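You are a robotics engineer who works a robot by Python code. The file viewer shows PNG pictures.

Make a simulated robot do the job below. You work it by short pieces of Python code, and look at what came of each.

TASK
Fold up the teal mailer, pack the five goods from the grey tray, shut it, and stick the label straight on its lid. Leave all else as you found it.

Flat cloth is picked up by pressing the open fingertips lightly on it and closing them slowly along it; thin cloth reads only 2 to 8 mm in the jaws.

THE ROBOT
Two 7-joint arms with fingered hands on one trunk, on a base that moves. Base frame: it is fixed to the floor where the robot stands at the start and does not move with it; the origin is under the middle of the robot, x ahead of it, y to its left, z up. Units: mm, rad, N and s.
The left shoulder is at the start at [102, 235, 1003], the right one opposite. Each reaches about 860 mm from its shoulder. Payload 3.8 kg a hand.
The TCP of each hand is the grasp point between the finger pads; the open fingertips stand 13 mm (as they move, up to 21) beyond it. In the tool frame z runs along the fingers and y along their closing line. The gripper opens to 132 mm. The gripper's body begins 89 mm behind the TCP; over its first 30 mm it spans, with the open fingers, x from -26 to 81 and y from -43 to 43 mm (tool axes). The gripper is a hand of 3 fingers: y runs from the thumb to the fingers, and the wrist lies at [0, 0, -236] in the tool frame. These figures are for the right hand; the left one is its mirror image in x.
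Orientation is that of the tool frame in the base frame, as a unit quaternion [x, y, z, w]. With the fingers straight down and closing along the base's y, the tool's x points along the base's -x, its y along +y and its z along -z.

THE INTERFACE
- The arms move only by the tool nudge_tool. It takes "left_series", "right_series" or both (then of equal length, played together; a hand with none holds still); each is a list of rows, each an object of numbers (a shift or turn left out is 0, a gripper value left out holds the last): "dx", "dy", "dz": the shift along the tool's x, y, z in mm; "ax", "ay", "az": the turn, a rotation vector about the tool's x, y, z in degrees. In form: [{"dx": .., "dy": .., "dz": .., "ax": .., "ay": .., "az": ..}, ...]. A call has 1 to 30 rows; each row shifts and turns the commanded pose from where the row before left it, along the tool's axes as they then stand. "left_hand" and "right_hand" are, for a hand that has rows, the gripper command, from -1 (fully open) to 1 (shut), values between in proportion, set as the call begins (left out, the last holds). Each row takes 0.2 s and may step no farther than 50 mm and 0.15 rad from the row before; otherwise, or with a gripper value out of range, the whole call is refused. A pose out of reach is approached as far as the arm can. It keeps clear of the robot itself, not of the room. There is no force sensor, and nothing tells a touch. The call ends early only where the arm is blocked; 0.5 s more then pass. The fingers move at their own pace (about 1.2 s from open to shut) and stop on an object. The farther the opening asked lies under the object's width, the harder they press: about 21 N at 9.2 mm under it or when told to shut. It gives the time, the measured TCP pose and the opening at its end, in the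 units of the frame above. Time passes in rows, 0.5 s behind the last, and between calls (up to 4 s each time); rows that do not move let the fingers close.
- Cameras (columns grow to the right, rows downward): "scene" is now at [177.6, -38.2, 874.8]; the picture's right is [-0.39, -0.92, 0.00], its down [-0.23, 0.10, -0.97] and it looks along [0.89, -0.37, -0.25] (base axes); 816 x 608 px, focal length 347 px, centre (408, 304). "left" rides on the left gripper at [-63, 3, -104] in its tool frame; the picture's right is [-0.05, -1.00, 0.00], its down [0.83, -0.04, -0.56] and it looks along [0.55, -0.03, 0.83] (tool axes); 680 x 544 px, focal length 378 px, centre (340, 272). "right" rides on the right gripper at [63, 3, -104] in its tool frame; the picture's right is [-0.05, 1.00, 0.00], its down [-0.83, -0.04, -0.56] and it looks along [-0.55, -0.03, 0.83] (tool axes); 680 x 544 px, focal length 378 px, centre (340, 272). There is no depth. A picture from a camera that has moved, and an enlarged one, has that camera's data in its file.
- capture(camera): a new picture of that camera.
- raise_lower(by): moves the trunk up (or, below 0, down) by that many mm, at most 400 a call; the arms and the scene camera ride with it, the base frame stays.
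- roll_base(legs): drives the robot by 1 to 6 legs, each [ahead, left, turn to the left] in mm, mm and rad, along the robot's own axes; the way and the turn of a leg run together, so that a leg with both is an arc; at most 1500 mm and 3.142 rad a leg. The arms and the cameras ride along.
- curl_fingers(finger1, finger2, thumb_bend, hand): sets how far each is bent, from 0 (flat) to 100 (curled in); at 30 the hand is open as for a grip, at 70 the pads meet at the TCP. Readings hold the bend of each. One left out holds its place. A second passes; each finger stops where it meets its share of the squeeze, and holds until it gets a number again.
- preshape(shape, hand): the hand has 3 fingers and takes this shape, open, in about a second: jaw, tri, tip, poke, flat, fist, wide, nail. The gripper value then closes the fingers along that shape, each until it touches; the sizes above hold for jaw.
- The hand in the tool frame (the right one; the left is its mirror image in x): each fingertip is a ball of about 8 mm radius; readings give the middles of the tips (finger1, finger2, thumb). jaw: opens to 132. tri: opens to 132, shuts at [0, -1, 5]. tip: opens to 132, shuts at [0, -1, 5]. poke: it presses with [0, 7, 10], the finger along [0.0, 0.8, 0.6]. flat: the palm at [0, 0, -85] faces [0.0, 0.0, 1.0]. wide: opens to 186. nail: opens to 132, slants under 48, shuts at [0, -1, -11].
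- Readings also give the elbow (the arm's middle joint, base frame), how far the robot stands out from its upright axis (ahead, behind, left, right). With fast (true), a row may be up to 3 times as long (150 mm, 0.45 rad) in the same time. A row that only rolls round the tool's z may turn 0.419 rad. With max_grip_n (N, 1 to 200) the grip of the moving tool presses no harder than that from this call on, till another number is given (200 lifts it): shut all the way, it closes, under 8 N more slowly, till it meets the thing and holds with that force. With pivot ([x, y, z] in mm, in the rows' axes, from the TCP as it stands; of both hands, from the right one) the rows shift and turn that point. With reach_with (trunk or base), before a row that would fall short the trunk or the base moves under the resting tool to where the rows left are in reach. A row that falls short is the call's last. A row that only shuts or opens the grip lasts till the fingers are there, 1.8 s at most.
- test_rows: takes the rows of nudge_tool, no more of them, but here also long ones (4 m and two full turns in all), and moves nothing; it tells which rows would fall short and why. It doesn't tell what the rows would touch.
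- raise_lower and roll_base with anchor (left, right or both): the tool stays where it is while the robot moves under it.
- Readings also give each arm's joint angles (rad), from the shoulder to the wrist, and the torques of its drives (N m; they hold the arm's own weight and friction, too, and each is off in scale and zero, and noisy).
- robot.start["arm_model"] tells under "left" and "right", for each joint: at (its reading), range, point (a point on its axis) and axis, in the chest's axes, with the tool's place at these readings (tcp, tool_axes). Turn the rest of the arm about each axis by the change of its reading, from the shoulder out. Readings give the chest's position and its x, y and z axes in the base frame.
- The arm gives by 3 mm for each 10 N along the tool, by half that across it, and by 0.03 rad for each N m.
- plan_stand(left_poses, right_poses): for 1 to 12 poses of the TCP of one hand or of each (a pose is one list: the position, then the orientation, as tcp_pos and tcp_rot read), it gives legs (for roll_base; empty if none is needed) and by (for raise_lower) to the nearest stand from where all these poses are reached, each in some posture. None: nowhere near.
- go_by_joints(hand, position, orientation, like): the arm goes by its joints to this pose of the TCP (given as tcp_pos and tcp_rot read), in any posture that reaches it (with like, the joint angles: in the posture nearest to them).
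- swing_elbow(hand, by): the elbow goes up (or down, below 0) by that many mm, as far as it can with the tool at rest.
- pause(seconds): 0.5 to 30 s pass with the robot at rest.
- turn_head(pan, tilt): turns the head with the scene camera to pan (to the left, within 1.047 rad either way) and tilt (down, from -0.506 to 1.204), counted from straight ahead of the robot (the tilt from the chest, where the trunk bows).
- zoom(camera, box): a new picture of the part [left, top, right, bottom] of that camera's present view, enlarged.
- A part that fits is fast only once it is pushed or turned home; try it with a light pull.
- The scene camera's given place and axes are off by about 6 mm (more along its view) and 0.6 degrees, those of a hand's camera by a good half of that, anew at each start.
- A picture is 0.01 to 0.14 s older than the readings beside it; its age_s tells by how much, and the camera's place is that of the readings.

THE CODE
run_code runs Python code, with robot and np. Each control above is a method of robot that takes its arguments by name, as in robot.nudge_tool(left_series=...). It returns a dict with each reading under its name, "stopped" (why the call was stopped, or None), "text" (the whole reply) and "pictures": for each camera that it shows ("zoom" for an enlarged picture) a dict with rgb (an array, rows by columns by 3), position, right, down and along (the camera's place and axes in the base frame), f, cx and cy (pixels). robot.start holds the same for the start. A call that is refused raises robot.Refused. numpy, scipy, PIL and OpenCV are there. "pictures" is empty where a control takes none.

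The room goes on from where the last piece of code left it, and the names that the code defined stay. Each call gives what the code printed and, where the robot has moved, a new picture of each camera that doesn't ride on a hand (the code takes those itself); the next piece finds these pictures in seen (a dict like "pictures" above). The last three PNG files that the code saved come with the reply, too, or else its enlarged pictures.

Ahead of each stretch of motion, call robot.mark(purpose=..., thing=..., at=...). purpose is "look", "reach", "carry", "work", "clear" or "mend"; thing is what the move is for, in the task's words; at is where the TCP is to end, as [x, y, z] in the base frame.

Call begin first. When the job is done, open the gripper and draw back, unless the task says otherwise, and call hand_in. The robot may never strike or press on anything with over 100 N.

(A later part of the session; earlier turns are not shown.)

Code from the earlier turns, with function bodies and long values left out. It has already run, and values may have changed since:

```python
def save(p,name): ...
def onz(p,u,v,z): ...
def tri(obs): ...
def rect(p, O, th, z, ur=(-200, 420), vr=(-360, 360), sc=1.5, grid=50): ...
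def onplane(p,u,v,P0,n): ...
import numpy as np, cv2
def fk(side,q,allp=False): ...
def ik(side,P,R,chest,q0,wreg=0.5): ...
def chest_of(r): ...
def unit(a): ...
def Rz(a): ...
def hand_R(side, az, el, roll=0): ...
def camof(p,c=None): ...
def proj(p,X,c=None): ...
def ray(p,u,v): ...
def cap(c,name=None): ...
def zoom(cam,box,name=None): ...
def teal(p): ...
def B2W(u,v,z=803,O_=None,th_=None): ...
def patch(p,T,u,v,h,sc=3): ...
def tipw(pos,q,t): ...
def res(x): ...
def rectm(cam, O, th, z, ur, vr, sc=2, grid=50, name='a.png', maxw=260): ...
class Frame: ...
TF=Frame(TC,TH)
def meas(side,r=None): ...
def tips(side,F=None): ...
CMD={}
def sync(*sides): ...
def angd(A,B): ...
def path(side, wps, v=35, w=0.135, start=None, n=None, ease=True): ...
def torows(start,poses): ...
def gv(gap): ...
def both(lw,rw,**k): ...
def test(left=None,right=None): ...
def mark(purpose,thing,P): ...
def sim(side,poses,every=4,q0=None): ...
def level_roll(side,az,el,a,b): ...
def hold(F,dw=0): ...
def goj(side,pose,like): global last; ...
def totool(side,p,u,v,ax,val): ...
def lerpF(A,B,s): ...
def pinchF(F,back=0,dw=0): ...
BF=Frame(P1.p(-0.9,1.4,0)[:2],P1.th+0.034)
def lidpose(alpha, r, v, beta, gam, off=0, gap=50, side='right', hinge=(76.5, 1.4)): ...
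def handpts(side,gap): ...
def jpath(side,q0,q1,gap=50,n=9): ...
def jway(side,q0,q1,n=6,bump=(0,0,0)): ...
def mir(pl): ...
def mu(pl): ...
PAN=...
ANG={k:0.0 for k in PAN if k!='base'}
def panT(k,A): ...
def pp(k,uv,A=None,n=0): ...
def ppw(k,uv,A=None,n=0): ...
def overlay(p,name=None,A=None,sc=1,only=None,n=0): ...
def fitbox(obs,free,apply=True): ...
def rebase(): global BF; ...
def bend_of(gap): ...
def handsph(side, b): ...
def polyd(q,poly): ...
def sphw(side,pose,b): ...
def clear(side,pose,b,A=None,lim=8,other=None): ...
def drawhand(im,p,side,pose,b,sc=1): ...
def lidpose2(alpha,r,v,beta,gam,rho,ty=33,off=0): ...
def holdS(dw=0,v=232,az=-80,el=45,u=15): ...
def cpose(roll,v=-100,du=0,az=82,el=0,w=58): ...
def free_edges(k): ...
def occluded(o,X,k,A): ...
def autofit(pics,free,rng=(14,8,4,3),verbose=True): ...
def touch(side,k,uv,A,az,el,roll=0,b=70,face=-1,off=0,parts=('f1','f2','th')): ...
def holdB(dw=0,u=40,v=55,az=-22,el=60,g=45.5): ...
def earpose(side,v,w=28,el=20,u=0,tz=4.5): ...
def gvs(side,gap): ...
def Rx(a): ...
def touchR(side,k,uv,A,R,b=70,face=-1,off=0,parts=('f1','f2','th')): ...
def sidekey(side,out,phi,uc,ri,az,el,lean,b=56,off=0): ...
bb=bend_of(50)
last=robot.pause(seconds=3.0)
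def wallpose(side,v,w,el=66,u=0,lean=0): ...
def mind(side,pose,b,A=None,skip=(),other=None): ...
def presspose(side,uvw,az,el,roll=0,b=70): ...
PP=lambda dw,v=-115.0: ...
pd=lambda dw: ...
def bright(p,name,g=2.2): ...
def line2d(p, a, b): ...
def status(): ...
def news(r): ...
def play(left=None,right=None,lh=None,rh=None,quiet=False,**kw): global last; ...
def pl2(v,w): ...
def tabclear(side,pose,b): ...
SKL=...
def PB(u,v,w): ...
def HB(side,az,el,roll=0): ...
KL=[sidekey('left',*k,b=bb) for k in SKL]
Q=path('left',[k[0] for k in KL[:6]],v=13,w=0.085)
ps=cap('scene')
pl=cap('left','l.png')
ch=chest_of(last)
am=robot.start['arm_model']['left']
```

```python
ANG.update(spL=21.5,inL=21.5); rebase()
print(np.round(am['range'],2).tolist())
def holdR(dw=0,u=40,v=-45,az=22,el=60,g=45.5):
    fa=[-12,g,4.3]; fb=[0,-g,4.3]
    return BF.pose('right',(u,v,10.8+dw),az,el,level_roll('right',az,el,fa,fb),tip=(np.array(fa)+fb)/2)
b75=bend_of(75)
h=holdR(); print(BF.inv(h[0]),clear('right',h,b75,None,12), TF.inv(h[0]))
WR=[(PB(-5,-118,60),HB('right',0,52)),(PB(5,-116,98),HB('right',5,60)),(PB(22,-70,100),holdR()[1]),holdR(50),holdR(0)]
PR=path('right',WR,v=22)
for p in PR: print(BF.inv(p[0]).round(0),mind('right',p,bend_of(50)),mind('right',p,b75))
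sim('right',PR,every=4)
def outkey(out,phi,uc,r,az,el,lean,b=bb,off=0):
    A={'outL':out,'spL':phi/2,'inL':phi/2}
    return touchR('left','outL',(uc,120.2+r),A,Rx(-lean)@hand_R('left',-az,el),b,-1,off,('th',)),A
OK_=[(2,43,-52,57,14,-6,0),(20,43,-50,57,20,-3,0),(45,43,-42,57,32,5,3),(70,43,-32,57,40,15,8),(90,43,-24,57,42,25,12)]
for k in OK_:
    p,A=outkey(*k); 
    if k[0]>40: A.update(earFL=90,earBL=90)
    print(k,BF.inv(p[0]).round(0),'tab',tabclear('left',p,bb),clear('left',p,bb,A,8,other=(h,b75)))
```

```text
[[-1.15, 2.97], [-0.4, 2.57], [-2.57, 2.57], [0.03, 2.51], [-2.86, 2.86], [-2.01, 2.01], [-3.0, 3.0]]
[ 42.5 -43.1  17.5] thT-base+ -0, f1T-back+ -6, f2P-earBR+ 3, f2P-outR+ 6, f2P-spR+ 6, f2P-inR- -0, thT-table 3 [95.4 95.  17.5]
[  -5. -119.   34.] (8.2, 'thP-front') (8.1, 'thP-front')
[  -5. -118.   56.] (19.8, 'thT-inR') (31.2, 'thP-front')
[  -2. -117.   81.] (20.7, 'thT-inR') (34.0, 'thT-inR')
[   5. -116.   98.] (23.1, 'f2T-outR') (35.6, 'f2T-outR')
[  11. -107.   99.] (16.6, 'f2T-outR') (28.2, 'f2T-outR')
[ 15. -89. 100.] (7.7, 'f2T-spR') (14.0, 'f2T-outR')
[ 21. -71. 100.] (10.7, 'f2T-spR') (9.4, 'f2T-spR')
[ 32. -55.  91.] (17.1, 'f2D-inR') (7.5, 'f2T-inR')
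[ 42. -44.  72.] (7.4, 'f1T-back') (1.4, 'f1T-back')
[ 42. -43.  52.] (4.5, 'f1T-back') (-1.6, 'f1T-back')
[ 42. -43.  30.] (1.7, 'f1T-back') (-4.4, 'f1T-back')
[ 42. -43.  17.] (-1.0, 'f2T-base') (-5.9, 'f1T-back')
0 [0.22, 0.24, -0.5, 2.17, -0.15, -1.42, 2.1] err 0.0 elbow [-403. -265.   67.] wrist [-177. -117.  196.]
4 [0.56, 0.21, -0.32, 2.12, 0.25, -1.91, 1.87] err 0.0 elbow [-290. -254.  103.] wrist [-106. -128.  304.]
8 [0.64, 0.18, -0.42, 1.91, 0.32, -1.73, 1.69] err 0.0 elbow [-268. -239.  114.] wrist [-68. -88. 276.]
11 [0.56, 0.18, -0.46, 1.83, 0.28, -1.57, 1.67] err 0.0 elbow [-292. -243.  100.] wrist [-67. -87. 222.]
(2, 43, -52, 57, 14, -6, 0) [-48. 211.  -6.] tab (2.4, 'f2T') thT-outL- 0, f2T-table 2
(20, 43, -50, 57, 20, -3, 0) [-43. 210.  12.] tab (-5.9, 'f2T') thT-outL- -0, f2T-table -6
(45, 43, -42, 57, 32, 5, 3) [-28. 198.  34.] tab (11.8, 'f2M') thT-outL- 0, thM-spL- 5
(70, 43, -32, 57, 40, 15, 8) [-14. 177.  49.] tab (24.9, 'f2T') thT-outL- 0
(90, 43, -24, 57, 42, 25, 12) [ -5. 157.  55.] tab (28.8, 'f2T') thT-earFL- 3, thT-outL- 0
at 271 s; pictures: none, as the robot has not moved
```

```python
def holdR(dw=0,u=24,v=-25,az=22,el=60,g=45.5):
    fa=[-12,g,4.3]; fb=[0,-g,4.3]
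    return BF.pose('right',(u,v,10.8+dw),az,el,level_roll('right',az,el,fa,fb),tip=(np.array(fa)+fb)/2)
h=holdR(); print(BF.inv(h[0]),clear('right',h,b75,None,12))
WR=[(PB(-5,-118,60),HB('right',0,52)),(PB(0,-114,100),HB('right',5,58)),(PB(12,-60,106),holdR()[1]),holdR(48),holdR(0),holdR(-15)]
PR=path('right',WR,v=24)
for p in PR: print(BF.inv(p[0]).round(0),mind('right',p,bend_of(30)),mind('right',p,b75))
OK_=[(2.5,43,-56,57,7,-6,-5),(20,43,-54,57,9,-3,-8),(45,43,-45,57,24,5,-3),(70,43,-33,57,38,15,6),(90,43,-24,57,42,25,12)]
for k in OK_:
    p,A=outkey(*k); 
    if k[0]>40: A.update(earFL=90,earBL=90)
    print(k,BF.inv(p[0]).round(0),'tab',tabclear('left',p,bb),clear('left',p,bb,A,8,other=(h,b75)))
p0,_=outkey(*OK_[0],off=7)
WL=[(PB(-60,175,110),HB('left',-14,28)),(PB(-104,205,55),HB('left',-8,4)),(PB(-102,212,-2),p0[1]),(p0[0]+BF.R@[-25,0,-1],p0[1]),p0]
PL=path('left',WL,v=26)
for p in PL: print(BF.inv(p[0]).round(0),mind('left',p,bb),tabclear('left',p,bb))
sim('left',PL,every=2)
```

```text
[ 26.5 -23.1  17.5] thT-base+ -0, f1T-back+ 10, thT-table 3
[  -5. -120.   33.] (8.0, 'thT-inR') (8.0, 'thP-front')
[  -5. -118.   55.] (9.4, 'thT-inR') (31.0, 'thP-front')
[  -4. -117.   81.] (10.5, 'f2T-outR') (34.0, 'f2T-outR')
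[   0. -114.  100.] (13.4, 'f2T-outR') (34.2, 'f2T-outR')
[   3. -103.  103.] (10.7, 'f2T-spR') (26.8, 'f2T-outR')
[  7. -84. 105.] (12.4, 'f2T-spR') (15.9, 'f2T-spR')
[ 11. -64. 106.] (24.8, 'f2T-inR') (15.6, 'f2T-spR')
[ 17. -46. 100.] (35.9, 'f2D-inR') (20.3, 'f2T-inR')
[ 24. -28.  81.] (30.9, 'f1T-back') (21.2, 'f1T-lid')
[ 26. -23.  60.] (25.8, 'f1T-back') (15.3, 'f1T-back')
[ 26. -23.  37.] (17.7, 'f2T-base') (12.4, 'f1T-back')
[ 26. -23.  14.] (-5.8, 'f2T-base') (-3.7, 'thT-base')
[ 26. -23.   2.] (-8.4, 'thD-base') (-8.4, 'f2D-base')
(2.5, 43, -56, 57, 7, -6, -5) [-56. 211.  -3.] tab (14.5, 'f2T') thT-outL- 0
(20, 43, -54, 57, 9, -3, -8) [-53. 210.  17.] tab (13.0, 'f2T') thM-outL- -1
(45, 43, -45, 57, 24, 5, -3) [-36. 199.  37.] tab (18.3, 'f2T') thM-outL- -2, thM-spL- 5
(70, 43, -33, 57, 38, 15, 6) [-16. 177.  50.] tab (26.5, 'f2T') thT-outL- 0, thM-spL- 7
(90, 43, -24, 57, 42, 25, 12) [ -5. 157.  55.] tab (28.8, 'f2T') thT-earFL- 3, thT-outL- 0
[-19. 133. 108.] (28.8, 'f2T-earFL') (78.4, 'f2T')
[-33. 149. 109.] (36.2, 'thT-earFL') (82.5, 'f2T')
[-46. 163. 110.] (32.3, 'thT-earFL') (86.6, 'f2T')
[-60. 175. 110.] (33.2, 'thT-earFL') (92.5, 'f2T')
[-76. 186. 102.] (34.2, 'f2D-inL') (91.1, 'f2T')
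[-92. 196.  84.] (18.5, 'f2T-inL') (84.6, 'f2T')
[-103.  203.   62.] (15.6, 'f2T-inL') (77.5, 'f2T')
[-104.  208.   38.] (15.7, 'f1T-inL') (67.7, 'f2T')
[-103.  211.   10.] (17.4, 'thT-outL') (61.6, 'f2T')
[-96. 212.  -7.] (13.2, 'thT-outL') (53.6, 'f2T')
[-69. 211. -11.] (7.9, 'thT-outL') (27.3, 'f2T')
[-56. 211. -10.] (7.0, 'thT-outL') (14.5, 'f2T')
0 [0.22, 0.6, -0.38, 2.45, 0.36, -1.32, 2.36] err 0.0 elbow [-328.  444.  109.] wrist [-175.  233.  255.]
2 [-0.22, -0.38, -0.08, 2.49, 0.1, -1.22, 1.16] err 18.0 elbow [-489.  169.   88.] wrist [-226.  225.  219.]
4 [-0.6, -0.38, -0.18, 2.49, 0.32, -0.72, 0.87] err 10.8 elbow [-580.  167.  129.] wrist [-291.  229.  172.]
6 [-0.69, -0.02, -0.28, 2.28, 0.54, -0.06, 0.9] err 0.0 elbow [-628.  275.  137.] wrist [-335.  238.   88.]
8 [-0.56, 0.16, -0.36, 1.95, 0.49, 0.41, 1.0] err 0.0 elbow [-596.  334.  117.] wrist [-337.  242.   -2.]
10 [-0.43, 0.16, -0.34, 1.8, 0.49, 0.49, 1.02] err 0.0 elbow [-556.  335.   95.] wrist [-303.  242.  -33.]
11 [-0.4, 0.15, -0.32, 1.79, 0.49, 0.46, 1.02] err 0.0 elbow [-547.  333.   90.] wrist [-290.  242.  -32.]
at 271 s; pictures: none, as the robot has not moved
```

```python
WL=[(PB(-12,160,118),HB('left',-16,28)),(PB(-35,195,108),HB('left',-10,6)),(PB(-96,208,76),HB('left',-7,-5)),(PB(-104,212,5),p0[1]),(p0[0]+BF.R@[-25,0,-1],p0[1]),p0]
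PL=path('left',WL,v=30)
for p in PL: print(BF.inv(p[0]).round(0),mind('left',p,bb),tabclear('left',p,bb))
sim('left',PL,every=2)
test(left=PL,right=PR)
```

```text
[-10. 130. 110.] (29.2, 'f2T-earBL') (80.4, 'f2T')
[-10. 140. 115.] (40.0, 'f2T-earBL') (87.8, 'f2T')
[-10. 150. 117.] (43.4, 'thT-earFL') (93.6, 'f2T')
[-12. 161. 118.] (40.0, 'thT-earFL') (97.3, 'f2T')
[-17. 173. 116.] (39.2, 'thT-earFL') (95.7, 'f2T')
[-25. 185. 113.] (39.2, 'f2M-inL') (92.0, 'f2T')
[-36. 196. 107.] (28.1, 'f2M-inL') (87.1, 'f2T')
[-64. 203.  97.] (17.8, 'f2M-inL') (82.1, 'f2T')
[-93. 207.  81.] (10.1, 'f2T-inL') (82.7, 'f2T')
[-100.  210.   58.] (10.9, 'f2T-inL') (72.7, 'f2T')
[-103.  212.   24.] (17.7, 'f1T-inL') (62.7, 'f2T')
[-101.  212.   -2.] (15.1, 'thT-outL') (58.5, 'f2T')
[-72. 211. -11.] (7.9, 'thT-outL') (29.7, 'f2T')
[-56. 211. -10.] (7.0, 'thT-outL') (14.5, 'f2T')
0 [0.24, 0.59, -0.38, 2.43, 0.37, -1.32, 2.35] err 0.0 elbow [-319.  441.  110.] wrist [-166.  230.  257.]
2 [0.18, 0.6, -0.48, 2.49, 0.03, -1.3, 2.3] err 0.0 elbow [-341.  446.  107.] wrist [-199.  220.  242.]
4 [-0.02, 0.58, -0.53, 2.47, -0.35, -1.03, 2.33] err 0.0 elbow [-407.  449.  101.] wrist [-233.  226.  197.]
6 [-0.3, 0.42, -0.46, 2.35, -0.85, -0.56, 2.57] err 0.0 elbow [-509.  411.   98.] wrist [-268.  236.  130.]
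8 [-0.69, -0.23, -0.15, 2.19, -1.03, 0.31, 2.41] err 0.0 elbow [-616.  213.  137.] wrist [-327.  237.   66.]
10 [-0.66, -0.35, 0.01, 1.96, -0.91, 0.59, 2.19] err 0.0 elbow [-598.  180.  135.] wrist [-337.  242.    3.]
12 [-0.49, -0.36, 0.1, 1.79, -0.88, 0.62, 2.11] err 0.0 elbow [-561.  183.  110.] wrist [-305.  242.  -33.]
13 [-0.45, -0.35, 0.11, 1.78, -0.89, 0.59, 2.12] err 0.0 elbow [-550.  187.  104.] wrist [-290.  242.  -32.]
left_series every row is in reach
left fingertips at the last pose, as now bent (base frame): [[370.0, -12.0, 806.0], [372.0, -11.0, 782.0], [352.0, -75.0, 788.0]]
right_series every row is in reach
right fingertips at the last pose, as now bent (base frame): [[417.0, -288.0, 806.0], [399.0, -296.0, 794.0], [401.0, -273.0, 799.0]]
at 271 s; pictures: scene
```

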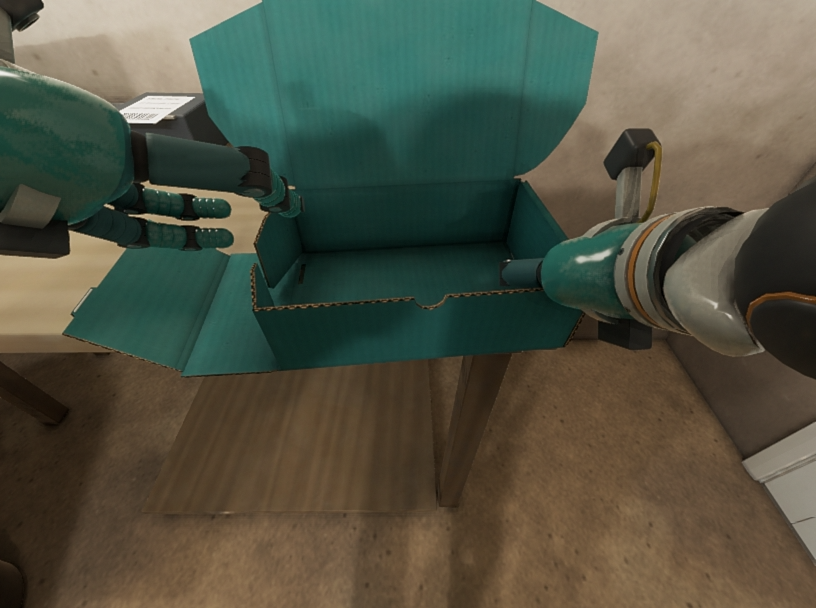

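```python
mark('mend','teal mailer: left side wall',p0[0])
play(left=PL,right=[CMD['right']]*2+PR,rh=gvs('right',75))
ps=cap('scene'); pl=cap('left','l.png'); pr=cap('right','r.png')
autofit([ps,pr],['outL','inL','back','front','du','dv','dth'])
overlay(ps,'b.png',sc=1.3)
```

```text
left tcp [-56.7 212.1  -9.5] meas-cmd [-0.3  0.8  0.5] [ 0.1 -0.1 -0.2] gap 49.3 q [-0.44, -0.05, -0.14, 1.79, -0.17, 0.42, 1.57] tq [-0.6, -0.6, -1.3, 5.0, 0.0, 0.8, 0.1]
   tips [[-50.0, 242.9, 5.8], [-45.9, 244.4, -18.4], [-56.1, 177.2, -12.3]]
right tcp [ 28.2 -21.8  18.7] meas-cmd [ 1.7  1.4 16.2] [ 0.9 -1.4 -0.1] gap 73.7 q [0.54, 0.17, -0.52, 1.87, 0.24, -1.57, 1.72] tq [-3.3, 2.8, -3.9, -5.7, 1.4, -3.1, -0.1]
   tips [[61.2, -55.3, 23.6], [44.9, -67.3, 10.9], [8.5, 18.5, 12.8]]
outL=2.6(0.5) inL=19.0(1.6) back=82.3(0.3) front=88.2(0.3) du=0.4(0.3) dv=-1.0(0.2) dth=0.1(0.1) n 148 med 0.48
at 277 s; pictures: scene, l.png, r.png, b.png
```

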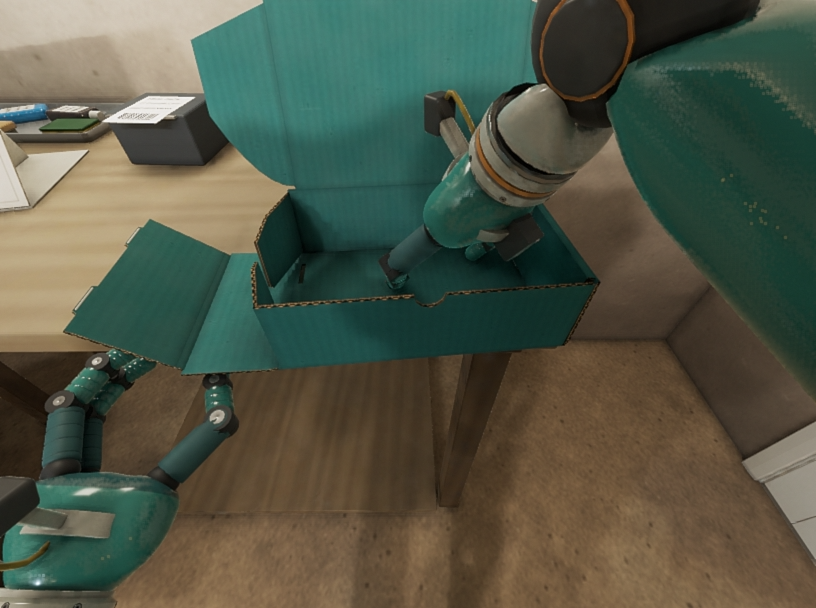

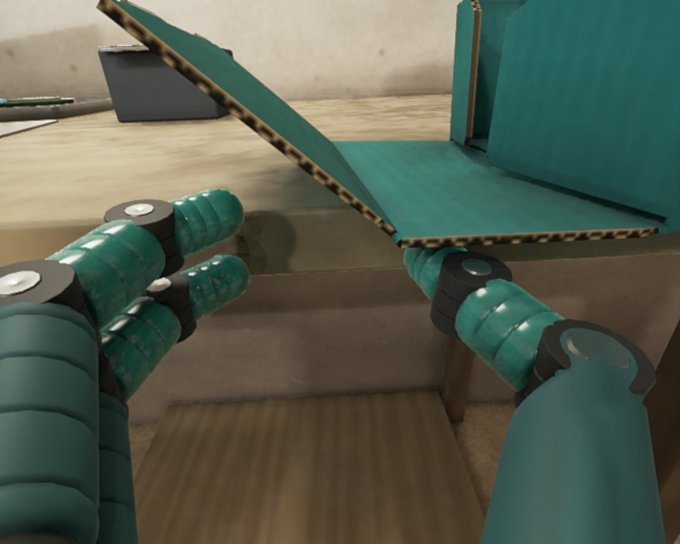

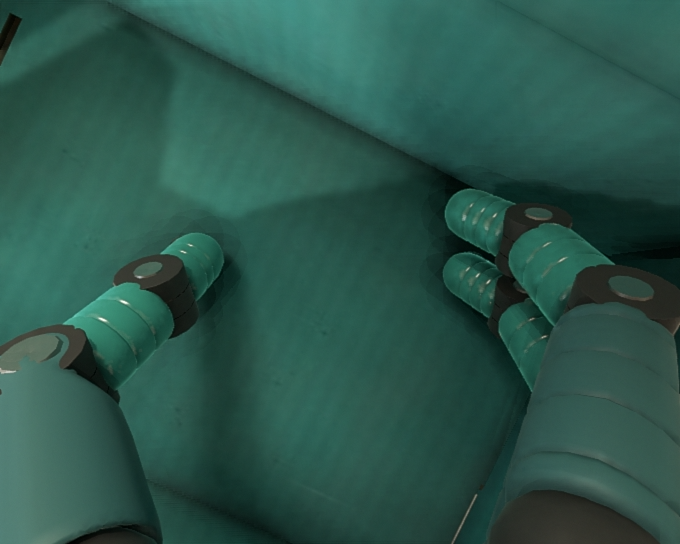

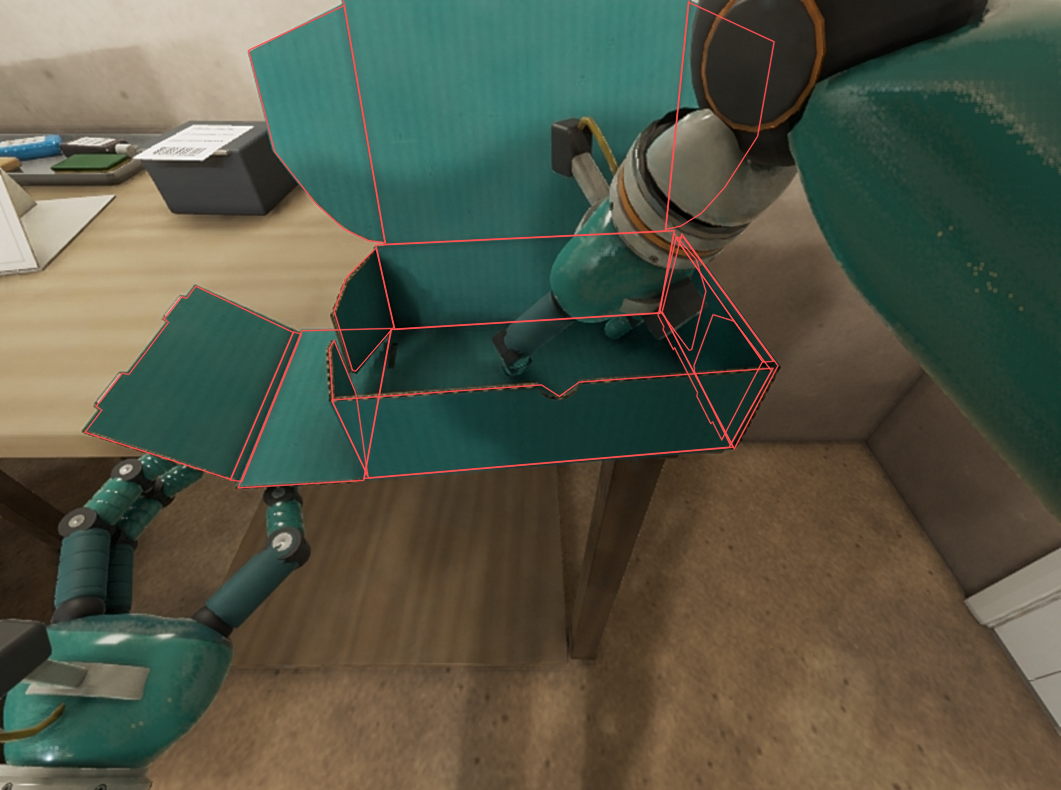

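```python
ANG.update(spL=20,inL=20); rebase()
hR=(CMD['right'][0],BF.R@Rx(-2.2)@BF.R.T@CMD['right'][1])
KO=[outkey(*k) for k in OK_]
Q=path('left',[k[0] for k in KO],v=10,w=0.085)
sim('left',Q,every=4)
mark('work','teal mailer: raise the left side wall',Q[-1][0])
play(left=Q+[Q[-1]]*2,right=[hR])
ps=cap('scene'); pl=cap('left','l.png'); pr=cap('right','r.png')
ANG.update(outL=88,earFL=89,earBL=89)
autofit([ps,pr,pl],['outL','inL','back','front','du','dv','dth'])
overlay(ps,'b.png',sc=1.3)
```

```text
0 [-0.45, -0.06, -0.14, 1.8, -0.17, 0.41, 1.56] err 0.0 elbow [-562.  271.   93.] wrist [-290.  242.  -28.]
4 [-0.44, 0.16, -0.22, 2.03, -0.13, 0.09, 1.66] err 0.0 elbow [-559.  340.   97.] wrist [-275.  269.   34.]
8 [-0.25, 0.59, -0.33, 2.12, 0.12, -0.12, 1.87] err 0.0 elbow [-481.  462.  119.] wrist [-226.  310.   81.]
12 [0.01, 0.89, -0.5, 2.12, 0.38, -0.2, 2.02] err 0.0 elbow [-383.  524.  165.] wrist [-170.  319.  118.]
13 [0.05, 0.92, -0.52, 2.11, 0.41, -0.22, 2.04] err 0.0 elbow [-372.  528.  170.] wrist [-164.  318.  122.]
left tcp [ -6.6 155.7  54.5] meas-cmd [-1.8 -1.1 -0.1] [-0.1 -0.1  0.1] gap 48.6 q [0.04, 0.91, -0.52, 2.12, 0.41, -0.22, 2.03] tq [3.7, 6.6, 3.1, 4.4, -0.1, 0.7, 0.0]
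   tips [[21.7, 175.7, 59.8], [15.0, 176.7, 36.2], [-26.7, 129.4, 57.7]]
right tcp [ 28.7 -18.3  18. ] meas-cmd [ 2.6  3.9 15.5] [ 2.4 -1.  -0.1] gap 73.3 q [0.55, 0.16, -0.52, 1.86, 0.23, -1.58, 1.73] tq [-2.0, 3.8, -3.2, -5.2, 0.2, -3.2, -0.6]
   tips [[61.6, -51.8, 23.1], [45.2, -64.2, 10.3], [8.7, 22.8, 11.9]]
outL=83.5(0.3) inL=176.1(1.7) back=85.9(0.4) front=83.1(0.3) du=3.1(0.4) dv=-8.4(0.2) dth=0.4(0.1) n 114 med 0.64
at 281 s; pictures: scene, l.png, r.png, b.png
```

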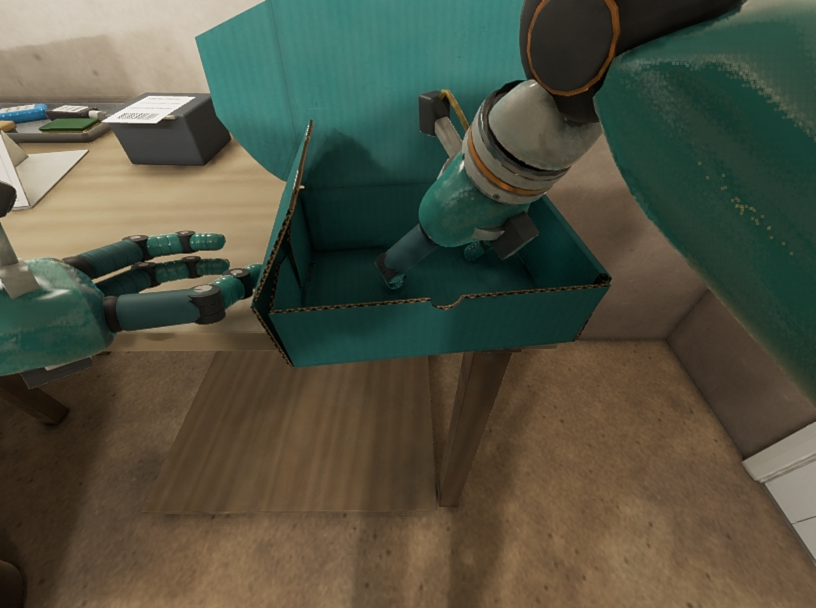

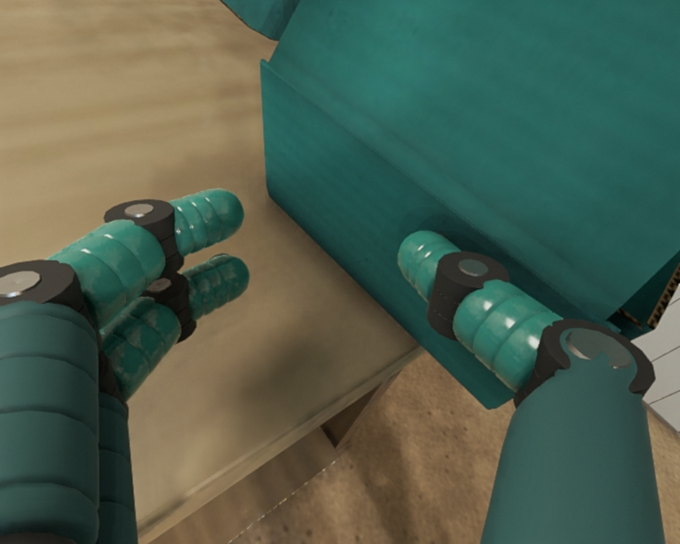

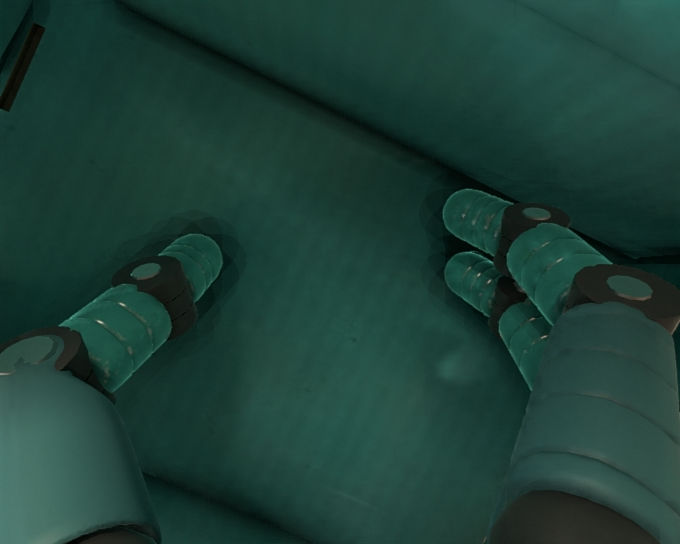

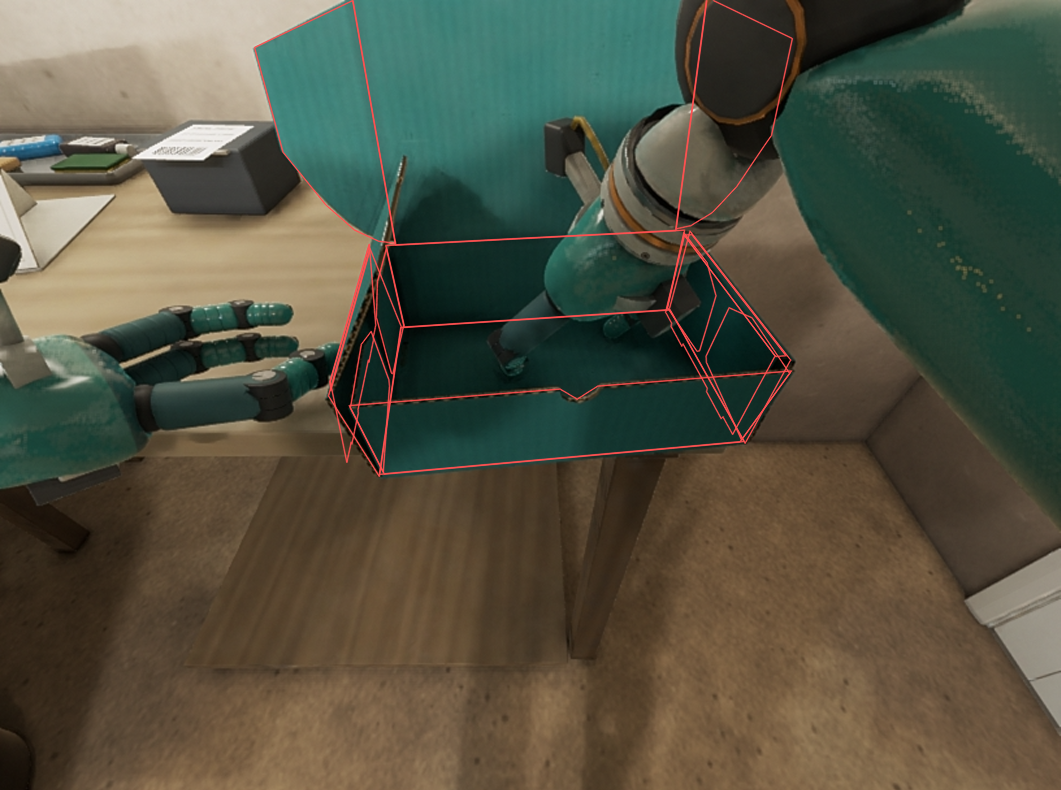

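```python
ANG.update(inL=18,spL=18)
autofit([ps,pr,pl],['outL','inL','back','front','du','dv','dth','lid'],rng=(8,4,3))
overlay(ps,'b.png',sc=1.3); overlay(pl,'c.png',sc=1.2)
rebase(); print(TF.inv(PB(0,0,0)),TF.inv(PB(-76,-120,0)),TF.inv(PB(76,-120,0)))
SK2=[(88,45,-22,14,36,34,16),(88,62,-15,32,22,48,24),(90,92,-4,38,6,59,20),(90,118,0,43,0,64,10)]
for k in SK2:
    p,A=sidekey('left',*k,b=bb)
    print(k,BF.inv(p[0]).round(0),clear('left',p,bb,A,10,other=(CMD['right'],b75)))
for p in (wallpose('left',102,46,65,0,3),wallpose('left',104,33),wallpose('left',113,31)):
    print(BF.inv(p[0]).round(0),clear('left',p,bb,dict(outL=90,spL=80,inL=80),10,other=(CMD['right'],b75)))
```

```text
outL=83.1(0.3) inL=18.0(33.3) back=82.3(1.3) front=83.2(0.3) du=2.9(0.3) dv=-8.6(0.2) dth=0.7(0.1) lid=-5.6(1.9) n 121 med 0.52
[ 53.  124.4   0. ] [-8.6 -3.6  0. ] [142.4  14.1   0. ]
(88, 45, -22, 14, 36, 34, 16) [ -5. 147.  91.] thT-spL- 9, thT-inL- 0
(88, 62, -15, 32, 22, 48, 24) [ -5. 127.  94.] thT-inL- -0
(90, 92, -4, 38, 6, 59, 20) [ -3. 110.  79.] f2T-outL- 9, thT-inL- -0
(90, 118, 0, 43, 0, 64, 10) [ -2. 106.  64.] f2T-earFL- 9, f2T-outL- 8, thT-inL- -0
[ -2. 102.  51.] f2T-earFL- 7, f1T-earBL- 8, f2T-outL- 5, thP-OTHERpalm 27
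[ -2. 104.  38.] f2T-earFL- 9, f1T-earBL- 9, f1T-outL- 8, thP-OTHERthP 19
[ -2. 113.  36.] thT-inL- 8, thP-OTHERthP 25
at 281 s; pictures: b.png, c.png
```

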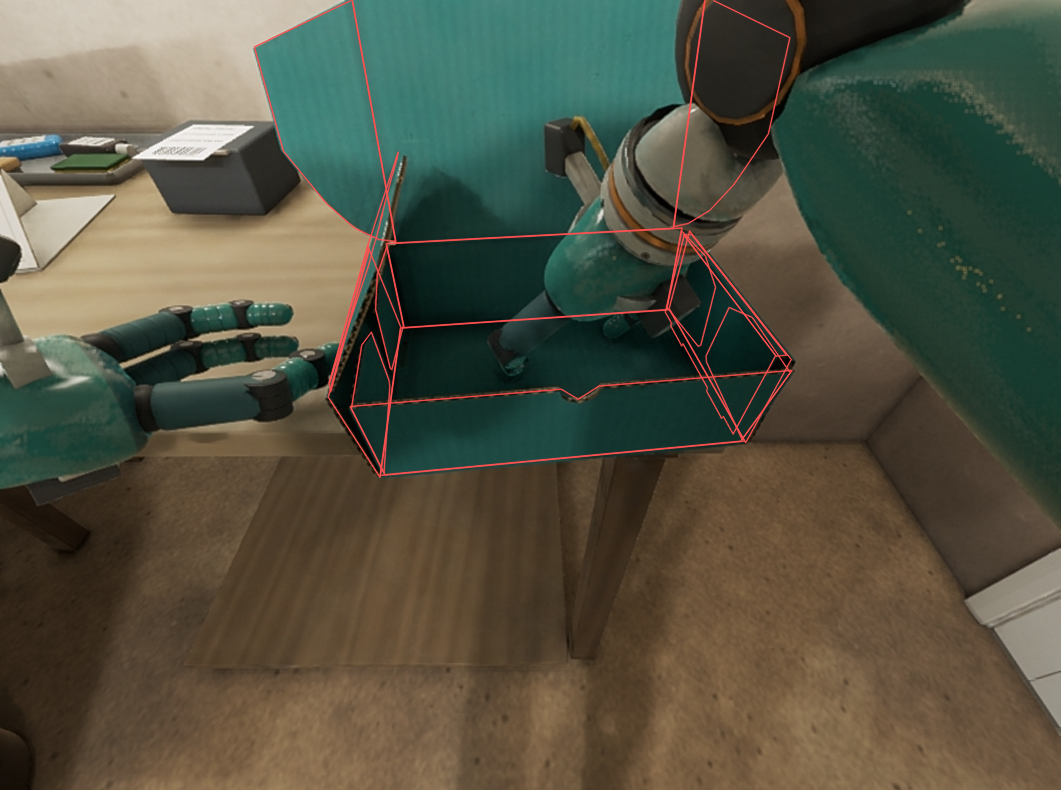

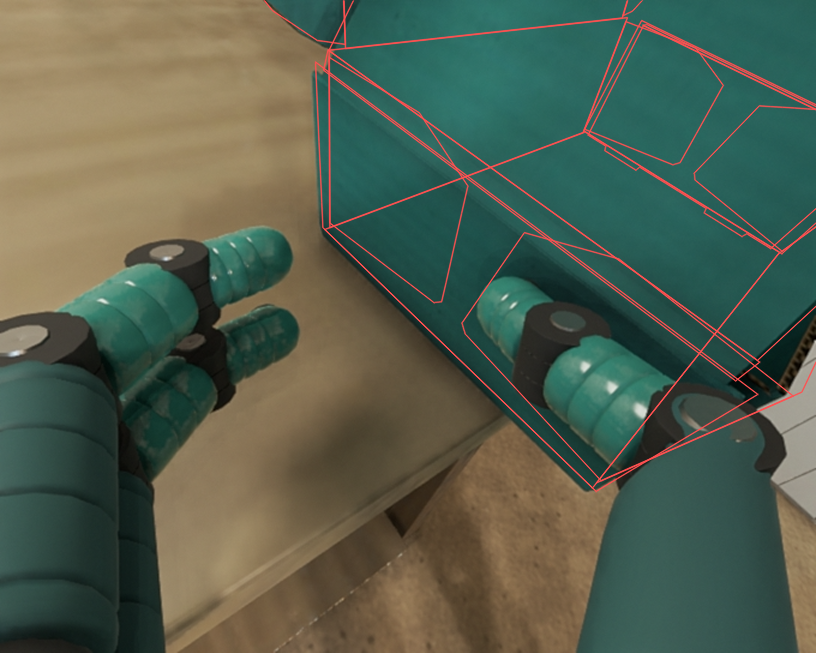

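```python
mR=meas('right'); print(BF.inv(mR[0]))
for phi in range(60,180,10):
    A=dict(outL=90,spL=phi/2,inL=phi/2)
    print(phi,mind('right',mR,b75,A,skip=[k for k in PAN if k!='inL']), pp('inL',(0,274),{**ANG,**A}).round(0))
```

```text
[ 25.6 -10.   18. ]
60 (38.6, 'palm-inL') [  0.  53. 117.]
70 (31.8, 'thP-inL') [  0.  47. 105.]
80 (20.7, 'thP-inL') [ 0. 43. 92.]
90 (11.1, 'thP-inL') [ 0. 41. 79.]
100 (3.5, 'thP-inL') [ 0. 42. 66.]
110 (2.9, 'thP-inL') [ 0. 45. 53.]
120 (11.5, 'thM-inL') [ 0. 50. 40.]
130 (19.8, 'thM-inL') [ 0. 58. 29.]
140 (27.8, 'thD-inL') [ 0. 66. 20.]
150 (37.4, 'thT-inL') [ 0. 77. 12.]
160 (48.3, 'thT-inL') [ 0. 89.  6.]
170 (60.5, 'thT-inL') [  0. 101.   2.]
at 281 s; pictures: none, as the robot has not moved
```

```python
KO=[outkey(88,42,-23,62,41,27,13)]+[sidekey('left',*k,b=bb) for k in SK2]
Q=path('left',[k[0] for k in KO[:4]],v=9,w=0.08)
sim('left',Q,every=4)
mark('work','teal mailer: roll in the left side wall',Q[-1][0])
play(left=Q)
ps=cap('scene'); pl=cap('left','l.png'); pr=cap('right','r.png')
ANG.update(outL=82,spL=48,inL=48)
autofit([ps,pr,pl],['outL','inL','back','front','du','dv','dth'],rng=(10,5,3))
overlay(ps,'b.png',sc=1.3)
```

```text
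0 [0.05, 0.89, -0.51, 2.13, 0.41, -0.27, 2.04] err 0.0 elbow [-368.  537.  165.] wrist [-163.  322.  128.]
4 [0.09, 0.84, -0.45, 2.28, 0.42, -0.6, 2.14] err 0.0 elbow [-356.  525.  155.] wrist [-164.  297.  182.]
8 [0.21, 0.72, -0.43, 2.34, 0.45, -1.0, 2.34] err 0.0 elbow [-324.  490.  132.] wrist [-156.  260.  223.]
12 [0.4, 0.59, -0.48, 2.31, 0.44, -1.43, 2.54] err 0.0 elbow [-270.  440.  121.] wrist [-135.  211.  258.]
14 [0.46, 0.54, -0.5, 2.27, 0.44, -1.56, 2.61] err 0.0 elbow [-252.  419.  120.] wrist [-124.  191.  265.]
left tcp [ -3.4 111.   79.9] meas-cmd [-0.6  0.9  0.8] [-0.  -0.2 -0. ] gap 49.9 q [0.46, 0.54, -0.5, 2.27, 0.44, -1.56, 2.6] tq [8.3, 3.8, 2.2, 2.8, -0.4, 0.2, 0.2]
   tips [[12.4, 141.2, 71.9], [-7.7, 138.3, 58.1], [-5.1, 77.0, 88.7]]
right tcp [ 25.7 -10.1  18. ] meas-cmd [ 2.8  3.8 15.5] [ 2.4 -1.   0. ] gap 73.1 q [0.56, 0.16, -0.52, 1.86, 0.23, -1.58, 1.73] tq [-2.3, 3.8, -3.1, -5.2, 0.4, -3.1, -0.6]
   tips [[58.4, -44.0, 23.1], [41.9, -55.8, 10.7], [6.2, 31.1, 12.0]]
outL=89.0(0.2) inL=44.0(0.3) back=82.4(0.5) front=84.6(0.3) du=-1.8(0.3) dv=-0.9(0.2) dth=0.1(0.1) n 95 med 0.39
at 284 s; pictures: scene, l.png, r.png, b.png
```

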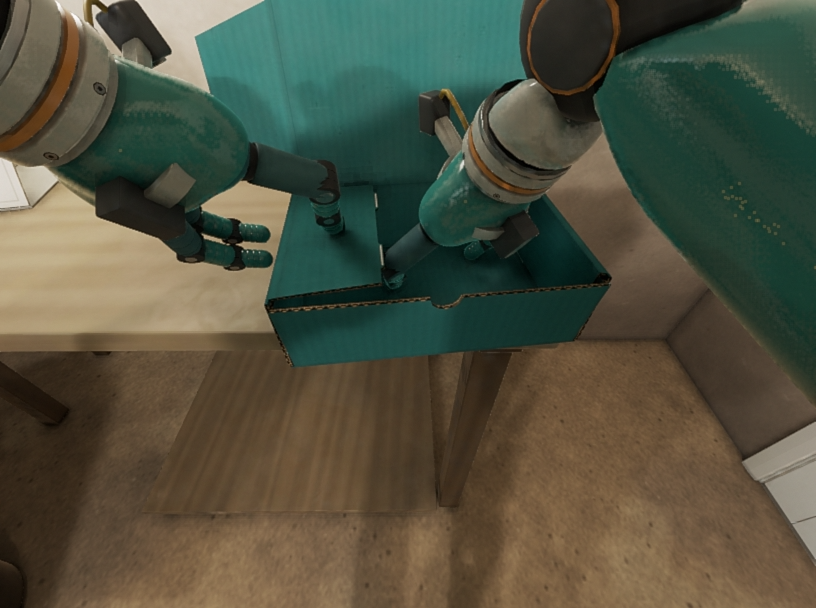

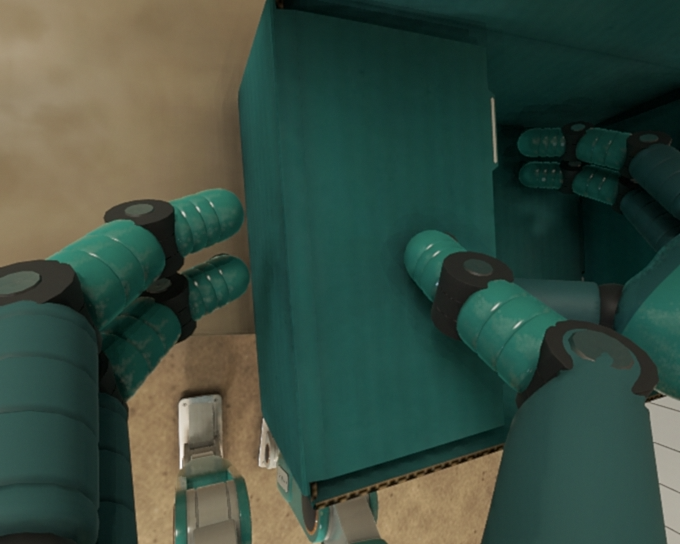

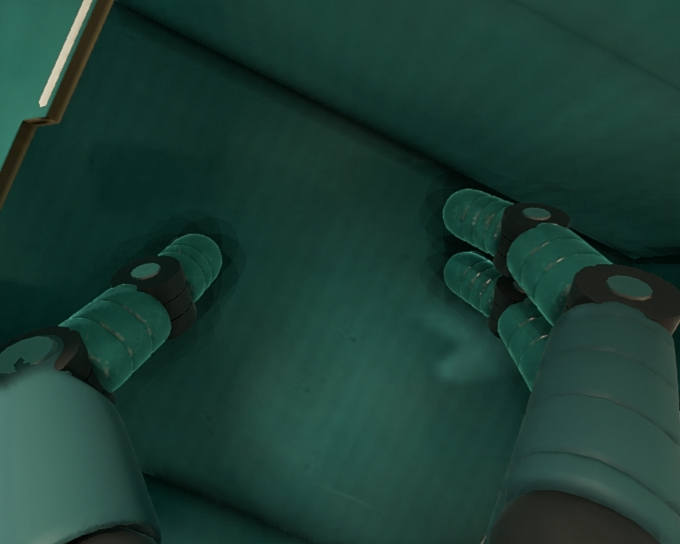

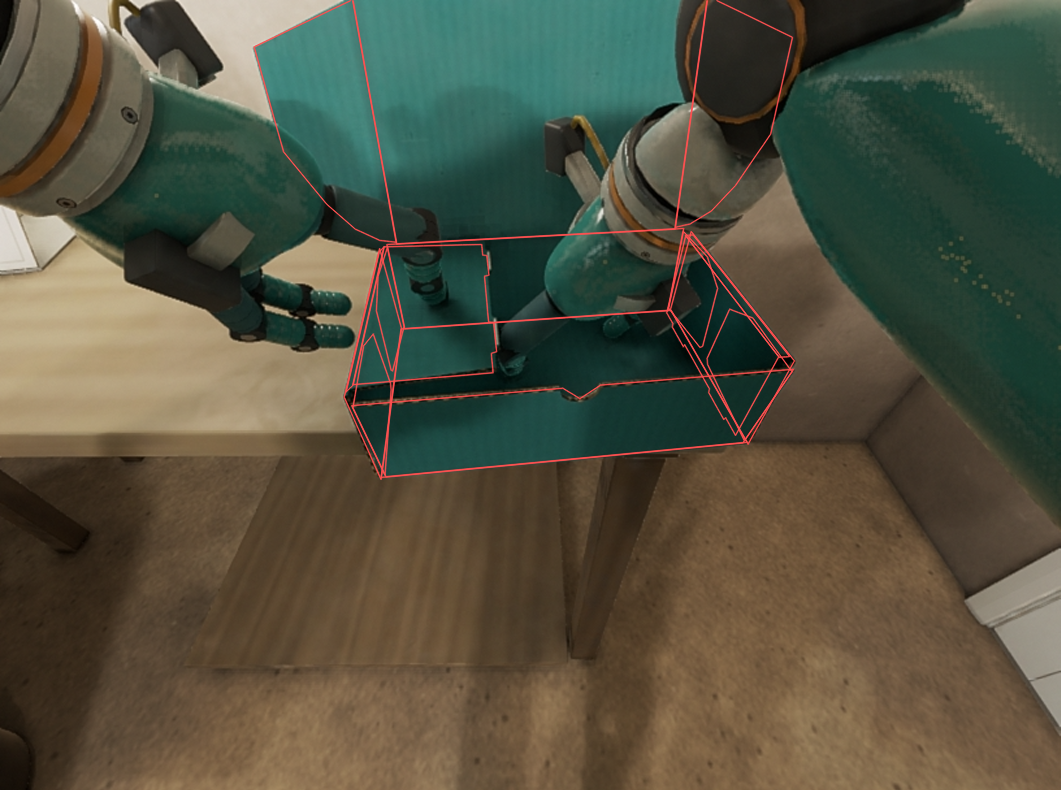

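```python
rebase()
k4=sidekey('left',90,118,-1,43,0,60,10,b=bb)[0]
w1=wallpose('left',102,46,54,-3,3); w2=wallpose('left',105,33,47,-5); w3=wallpose('left',116.5,29,44,-5)
for p,phi,b in((k4,118,bb),(w1,134,bb),(w2,146,bb),(w3,160,bb),(w3,178,67)):
    print(BF.inv(p[0]).round(0),clear('left',p,b,dict(outL=90,spL=phi/2,inL=phi/2),10))
A1=dict(outL=90,spL=90,inL=90)
for az,el,roll in((70,35,78),(70,35,-78),(60,40,78),(60,40,-78)):
    p=presspose('right',(22,115,86),az,el,roll)
    q=ik('right',p[0],p[1],chest_of(last),np.array(last['right_joint angles']))
    print(az,el,roll,BF.inv(p[0]).round(0),clear('right',p,70,A1,25,other=(w3,67)),q)
```

```text
[ -3. 106.  64.] f2T-earFL- 9, f2T-outL- 7, thT-inL- -0
[ -6. 102.  50.] f2T-earFL- 7, f1T-earBL- 8, f2T-outL- 5, thT-inL- 2
[ -8. 105.  37.] f2P-outL- 8, f2P-spL- 9, thT-inL- 2
[ -9. 117.  32.] palm-front- 10, palm-outL+ 10, palm-spL- 10, thT-inL- 4
[ -9. 117.  32.] palm-front- 10, f2T-earFL- 2, f1T-earBL- 3, f2T-outL- -0, thT-inL- -1
70 35 78 [ 32. 112.  98.] cam-lid+ 24, f2T-earBL+ 8, f2T-outL+ 3, f2T-spL- 2, f2T-inL+ 4, f2P-OTHERthP 33 (array([ 0.6, -0.2, -0.1,  1.7,  0.7, -1.5,  2.1]), np.float64(0.0009253215681066212), array([[ -86.6, -315.8, 1180.8],
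       [ -93.4, -384.4, 1182.5],
       [ -53.5, -371.9, 1095.3],
       [  66.2, -341.8,  904. ],
       [ 162.7, -336.3,  928.7],
       [ 335.2, -332.7, 1034.6],
       [ 356.7, -293. , 1002.9]]))
70 35 -78 [ 23. 114.  96.] thT-earBL+ 8, thT-outL+ 3, thT-spL- 2, thT-inL+ 4, thP-OTHERthP 16 (array([ 0.7,  0.3, -0.6,  1.7,  1. , -1.1, -0.2]), np.float64(0.006252472850653732), array([[ -86.6, -315.8, 1180.8],
       [ -90.4, -384.6, 1184.1],
       [ -42.4, -421.6, 1108.7],
       [  93.4, -492.6,  940.4],
       [ 180.6, -446.5,  955.2],
       [ 327. , -329.9, 1032.5],
       [ 348.5, -290.3, 1000.8]]))
60 40 78 [ 32. 112.  98.] f2T-earBL+ 8, f2T-outL+ 3, f2T-spL- 2, f2T-inL+ 4, f2P-OTHERthP 29 (array([ 0.5, -0.3, -0.2,  1.8,  0.4, -1.5,  2.3]), np.float64(0.0007691630851330958), array([[ -86.6, -315.8, 1180.8],
       [ -94.2, -384.3, 1182.2],
       [ -57.4, -365.4, 1094.7],
       [  55.3, -319.3,  902.4],
       [ 149.6, -310.6,  933.7],
       [ 314.7, -305. , 1050.8],
       [ 340.9, -272. , 1015.3]]))
60 40 -78 [ 24. 115.  96.] thT-earBL+ 8, thT-outL+ 3, thT-spL- 2, thT-inL+ 4, thP-OTHERthP 12 (array([ 0.8,  0.4, -0.8,  1.8,  0.8, -1. ,  0.2]), np.float64(0.004885074481339034), array([[ -86.6, -315.8, 1180.8],
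       [ -88.6, -384.6, 1185.4],
       [ -34.4, -429.6, 1119.2],
       [ 114. , -515.4,  969.4],
       [ 190.5, -452.6,  982.3],
       [ 307. , -301. , 1048.8],
       [ 333.2, -268. , 1013.4]]))
at 284 s; pictures: none, as the robot has not moved
```

```python
for az,el,roll in((70,50,0),(70,50,20),(60,52,0),(50,55,0),(50,52,15)):
    p=presspose('right',(30,115,86),az,el,roll)
    q=ik('right',p[0],p[1],chest_of(last),np.array(last['right_joint angles']))
    print(az,el,roll,BF.inv(p[0]).round(0),clear('right',p,70,A1,25,other=(w3,67)),q[0].round(2),round(q[1],2))
```

```text
70 50 0 [ 24. 123.  98.] f2T-earBL+ 5, f2T-outL+ 3, f2T-spL- 2, f2T-inL+ 4, thP-OTHERcam 2 [ 0.8  0.1 -0.5  1.7  0.8 -1.5  1.1] 0.0
70 50 20 [ 29. 123. 100.] f2T-earBL+ 5, f2T-outL+ 3, f2T-spL- 2, f2T-inL+ 4, thP-OTHERcam 4 [ 0.8 -0.  -0.4  1.6  0.7 -1.6  1.4] 0.0
60 52 0 [ 26. 124.  98.] f2T-earBL+ 5, f2T-outL+ 3, f2T-spL- 2, f2T-inL+ 4, thP-OTHERcam -4 [ 0.8  0.1 -0.5  1.7  0.6 -1.5  1.4] 0.0
50 55 0 [ 28. 125.  98.] f2T-earBL+ 5, f2T-outL+ 3, f2T-spL- 2, f2T-inL+ 4, thP-OTHERcam -5 [ 0.8  0.  -0.5  1.7  0.5 -1.6  1.5] 0.0
50 52 15 [ 31. 123.  99.] f2T-earBL+ 5, f2T-outL+ 3, f2T-spL- 2, f2T-inL+ 4, palm-OTHERcam 2 [ 0.7 -0.1 -0.5  1.8  0.4 -1.6  1.7] 0.0
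at 284 s; pictures: none, as the robot has not moved
```

```python
w3=wallpose('left',116.5,28,41,-2)
print(clear('left',w3,67,A1,14))
res=[]
for az in (60,75,88):
  for el in (42,48,54):
    for roll in (0,30,55,75):
        p=presspose('right',(36,115,86),az,el,roll)
        d=mind('right',p,70,A1,skip=('earBL','earFL','outL','spL','inL'),other=(w3,67))
        q=ik('right',p[0],p[1],chest_of(last),np.array(last['right_joint angles']))
        print(az,el,roll,d,q[0].round(1))
```

```text
f2T-base+ 10, palm-front- 4, f2T-earFL- 2, f1T-earBL- 2, f1T-outL- -0, palm-spL- 6, thT-inL- 1, f2T-table 10
60 42 0 (4.9, 'thP-Ocam') [ 0.7  0.1 -0.5  1.8  0.7 -1.3  1.3]
60 42 30 (16.6, 'thP-Ocam') [ 0.6 -0.  -0.4  1.7  0.6 -1.4  1.7]
60 42 55 (23.4, 'f1T-dustL') [ 0.6 -0.1 -0.3  1.7  0.5 -1.5  2. ]
60 42 75 (21.6, 'f1T-lid') [ 0.6 -0.2 -0.2  1.7  0.4 -1.5  2.2]
60 48 0 (3.6, 'thP-Ocam') [ 0.7  0.1 -0.5  1.7  0.6 -1.5  1.3]
60 48 30 (19.8, 'thP-Ocam') [ 0.7 -0.1 -0.4  1.7  0.5 -1.5  1.7]
60 48 55 (22.7, 'f1T-dustL') [ 0.7 -0.2 -0.3  1.7  0.5 -1.6  2. ]
60 48 75 (21.3, 'f1T-lid') [ 0.7 -0.2 -0.2  1.7  0.4 -1.6  2.3]
60 54 0 (4.1, 'thP-Ocam') [ 0.8  0.  -0.5  1.7  0.6 -1.6  1.4]
60 54 30 (23.9, 'thP-Ocam') [ 0.8 -0.1 -0.4  1.6  0.5 -1.6  1.8]
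60 54 55 (22.0, 'f1T-dustL') [ 0.8 -0.2 -0.3  1.6  0.4 -1.7  2.1]
60 54 75 (19.6, 'cam-lid') [ 0.7 -0.2 -0.2  1.6  0.3 -1.7  2.3]
75 42 0 (12.9, 'thP-Ocam') [ 0.7  0.1 -0.4  1.6  0.9 -1.4  1. ]
75 42 30 (16.5, 'thP-Ocam') [ 0.7 -0.  -0.3  1.6  0.8 -1.5  1.4]
75 42 55 (14.6, 'cam-lid') [ 0.7 -0.1 -0.2  1.6  0.7 -1.6  1.8]
75 42 75 (0.0, 'cam-lid') [ 0.7 -0.1 -0.1  1.6  0.7 -1.6  2.1]
75 48 0 (10.2, 'thP-Ocam') [ 0.8  0.1 -0.4  1.6  0.8 -1.5  1. ]
75 48 30 (18.0, 'thP-Ocam') [ 0.8 -0.  -0.3  1.6  0.8 -1.6  1.5]
75 48 55 (12.3, 'cam-tuck') [ 0.8 -0.1 -0.2  1.5  0.7 -1.6  1.8]
75 48 75 (-1.3, 'cam-lid') [ 0.8 -0.2 -0.1  1.5  0.6 -1.7  2.1]
75 54 0 (8.4, 'thP-Ocam') [ 0.9  0.  -0.4  1.6  0.8 -1.6  1.1]
75 54 30 (20.1, 'f1P-lid') [ 0.9 -0.  -0.3  1.5  0.7 -1.6  1.5]
75 54 55 (9.5, 'cam-tuck') [ 0.8 -0.1 -0.2  1.5  0.6 -1.7  1.9]
75 54 75 (-3.1, 'cam-lid') [ 0.8 -0.2 -0.2  1.5  0.5 -1.7  2.1]
88 42 0 (19.9, 'f2P-lid') [ 0.8  0.  -0.3  1.5  1.  -1.6  0.7]
88 42 30 (12.9, 'f1P-lid') [ 0.8 -0.  -0.2  1.4  0.9 -1.6  1.2]
88 42 55 (-2.1, 'cam-tuck') [ 0.8 -0.1 -0.2  1.4  0.9 -1.6  1.6]
88 42 75 (-13.0, 'cam-lid') [ 0.8 -0.1 -0.1  1.4  0.8 -1.7  1.9]
88 48 0 (18.9, 'thP-Ocam') [ 0.9  0.  -0.3  1.5  1.  -1.6  0.8]
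88 48 30 (13.5, 'f1P-lid') [ 0.9 -0.  -0.3  1.4  0.9 -1.6  1.2]
88 48 55 (-1.2, 'cam-tuck') [ 0.9 -0.1 -0.2  1.4  0.8 -1.7  1.6]
88 48 75 (-13.0, 'cam-lid') [ 0.9 -0.1 -0.1  1.4  0.7 -1.7  1.9]
88 54 0 (15.3, 'thP-Ocam') [ 0.9  0.  -0.4  1.4  0.9 -1.6  0.8]
88 54 30 (13.9, 'f1P-lid') [ 0.9 -0.  -0.3  1.4  0.8 -1.7  1.3]
88 54 55 (-0.7, 'cam-tuck') [ 0.9 -0.1 -0.2  1.4  0.7 -1.7  1.6]
88 54 75 (-12.2, 'cam-lid') [ 0.9 -0.1 -0.2  1.3  0.7 -1.8  2. ]
at 284 s; pictures: none, as the robot has not moved
```

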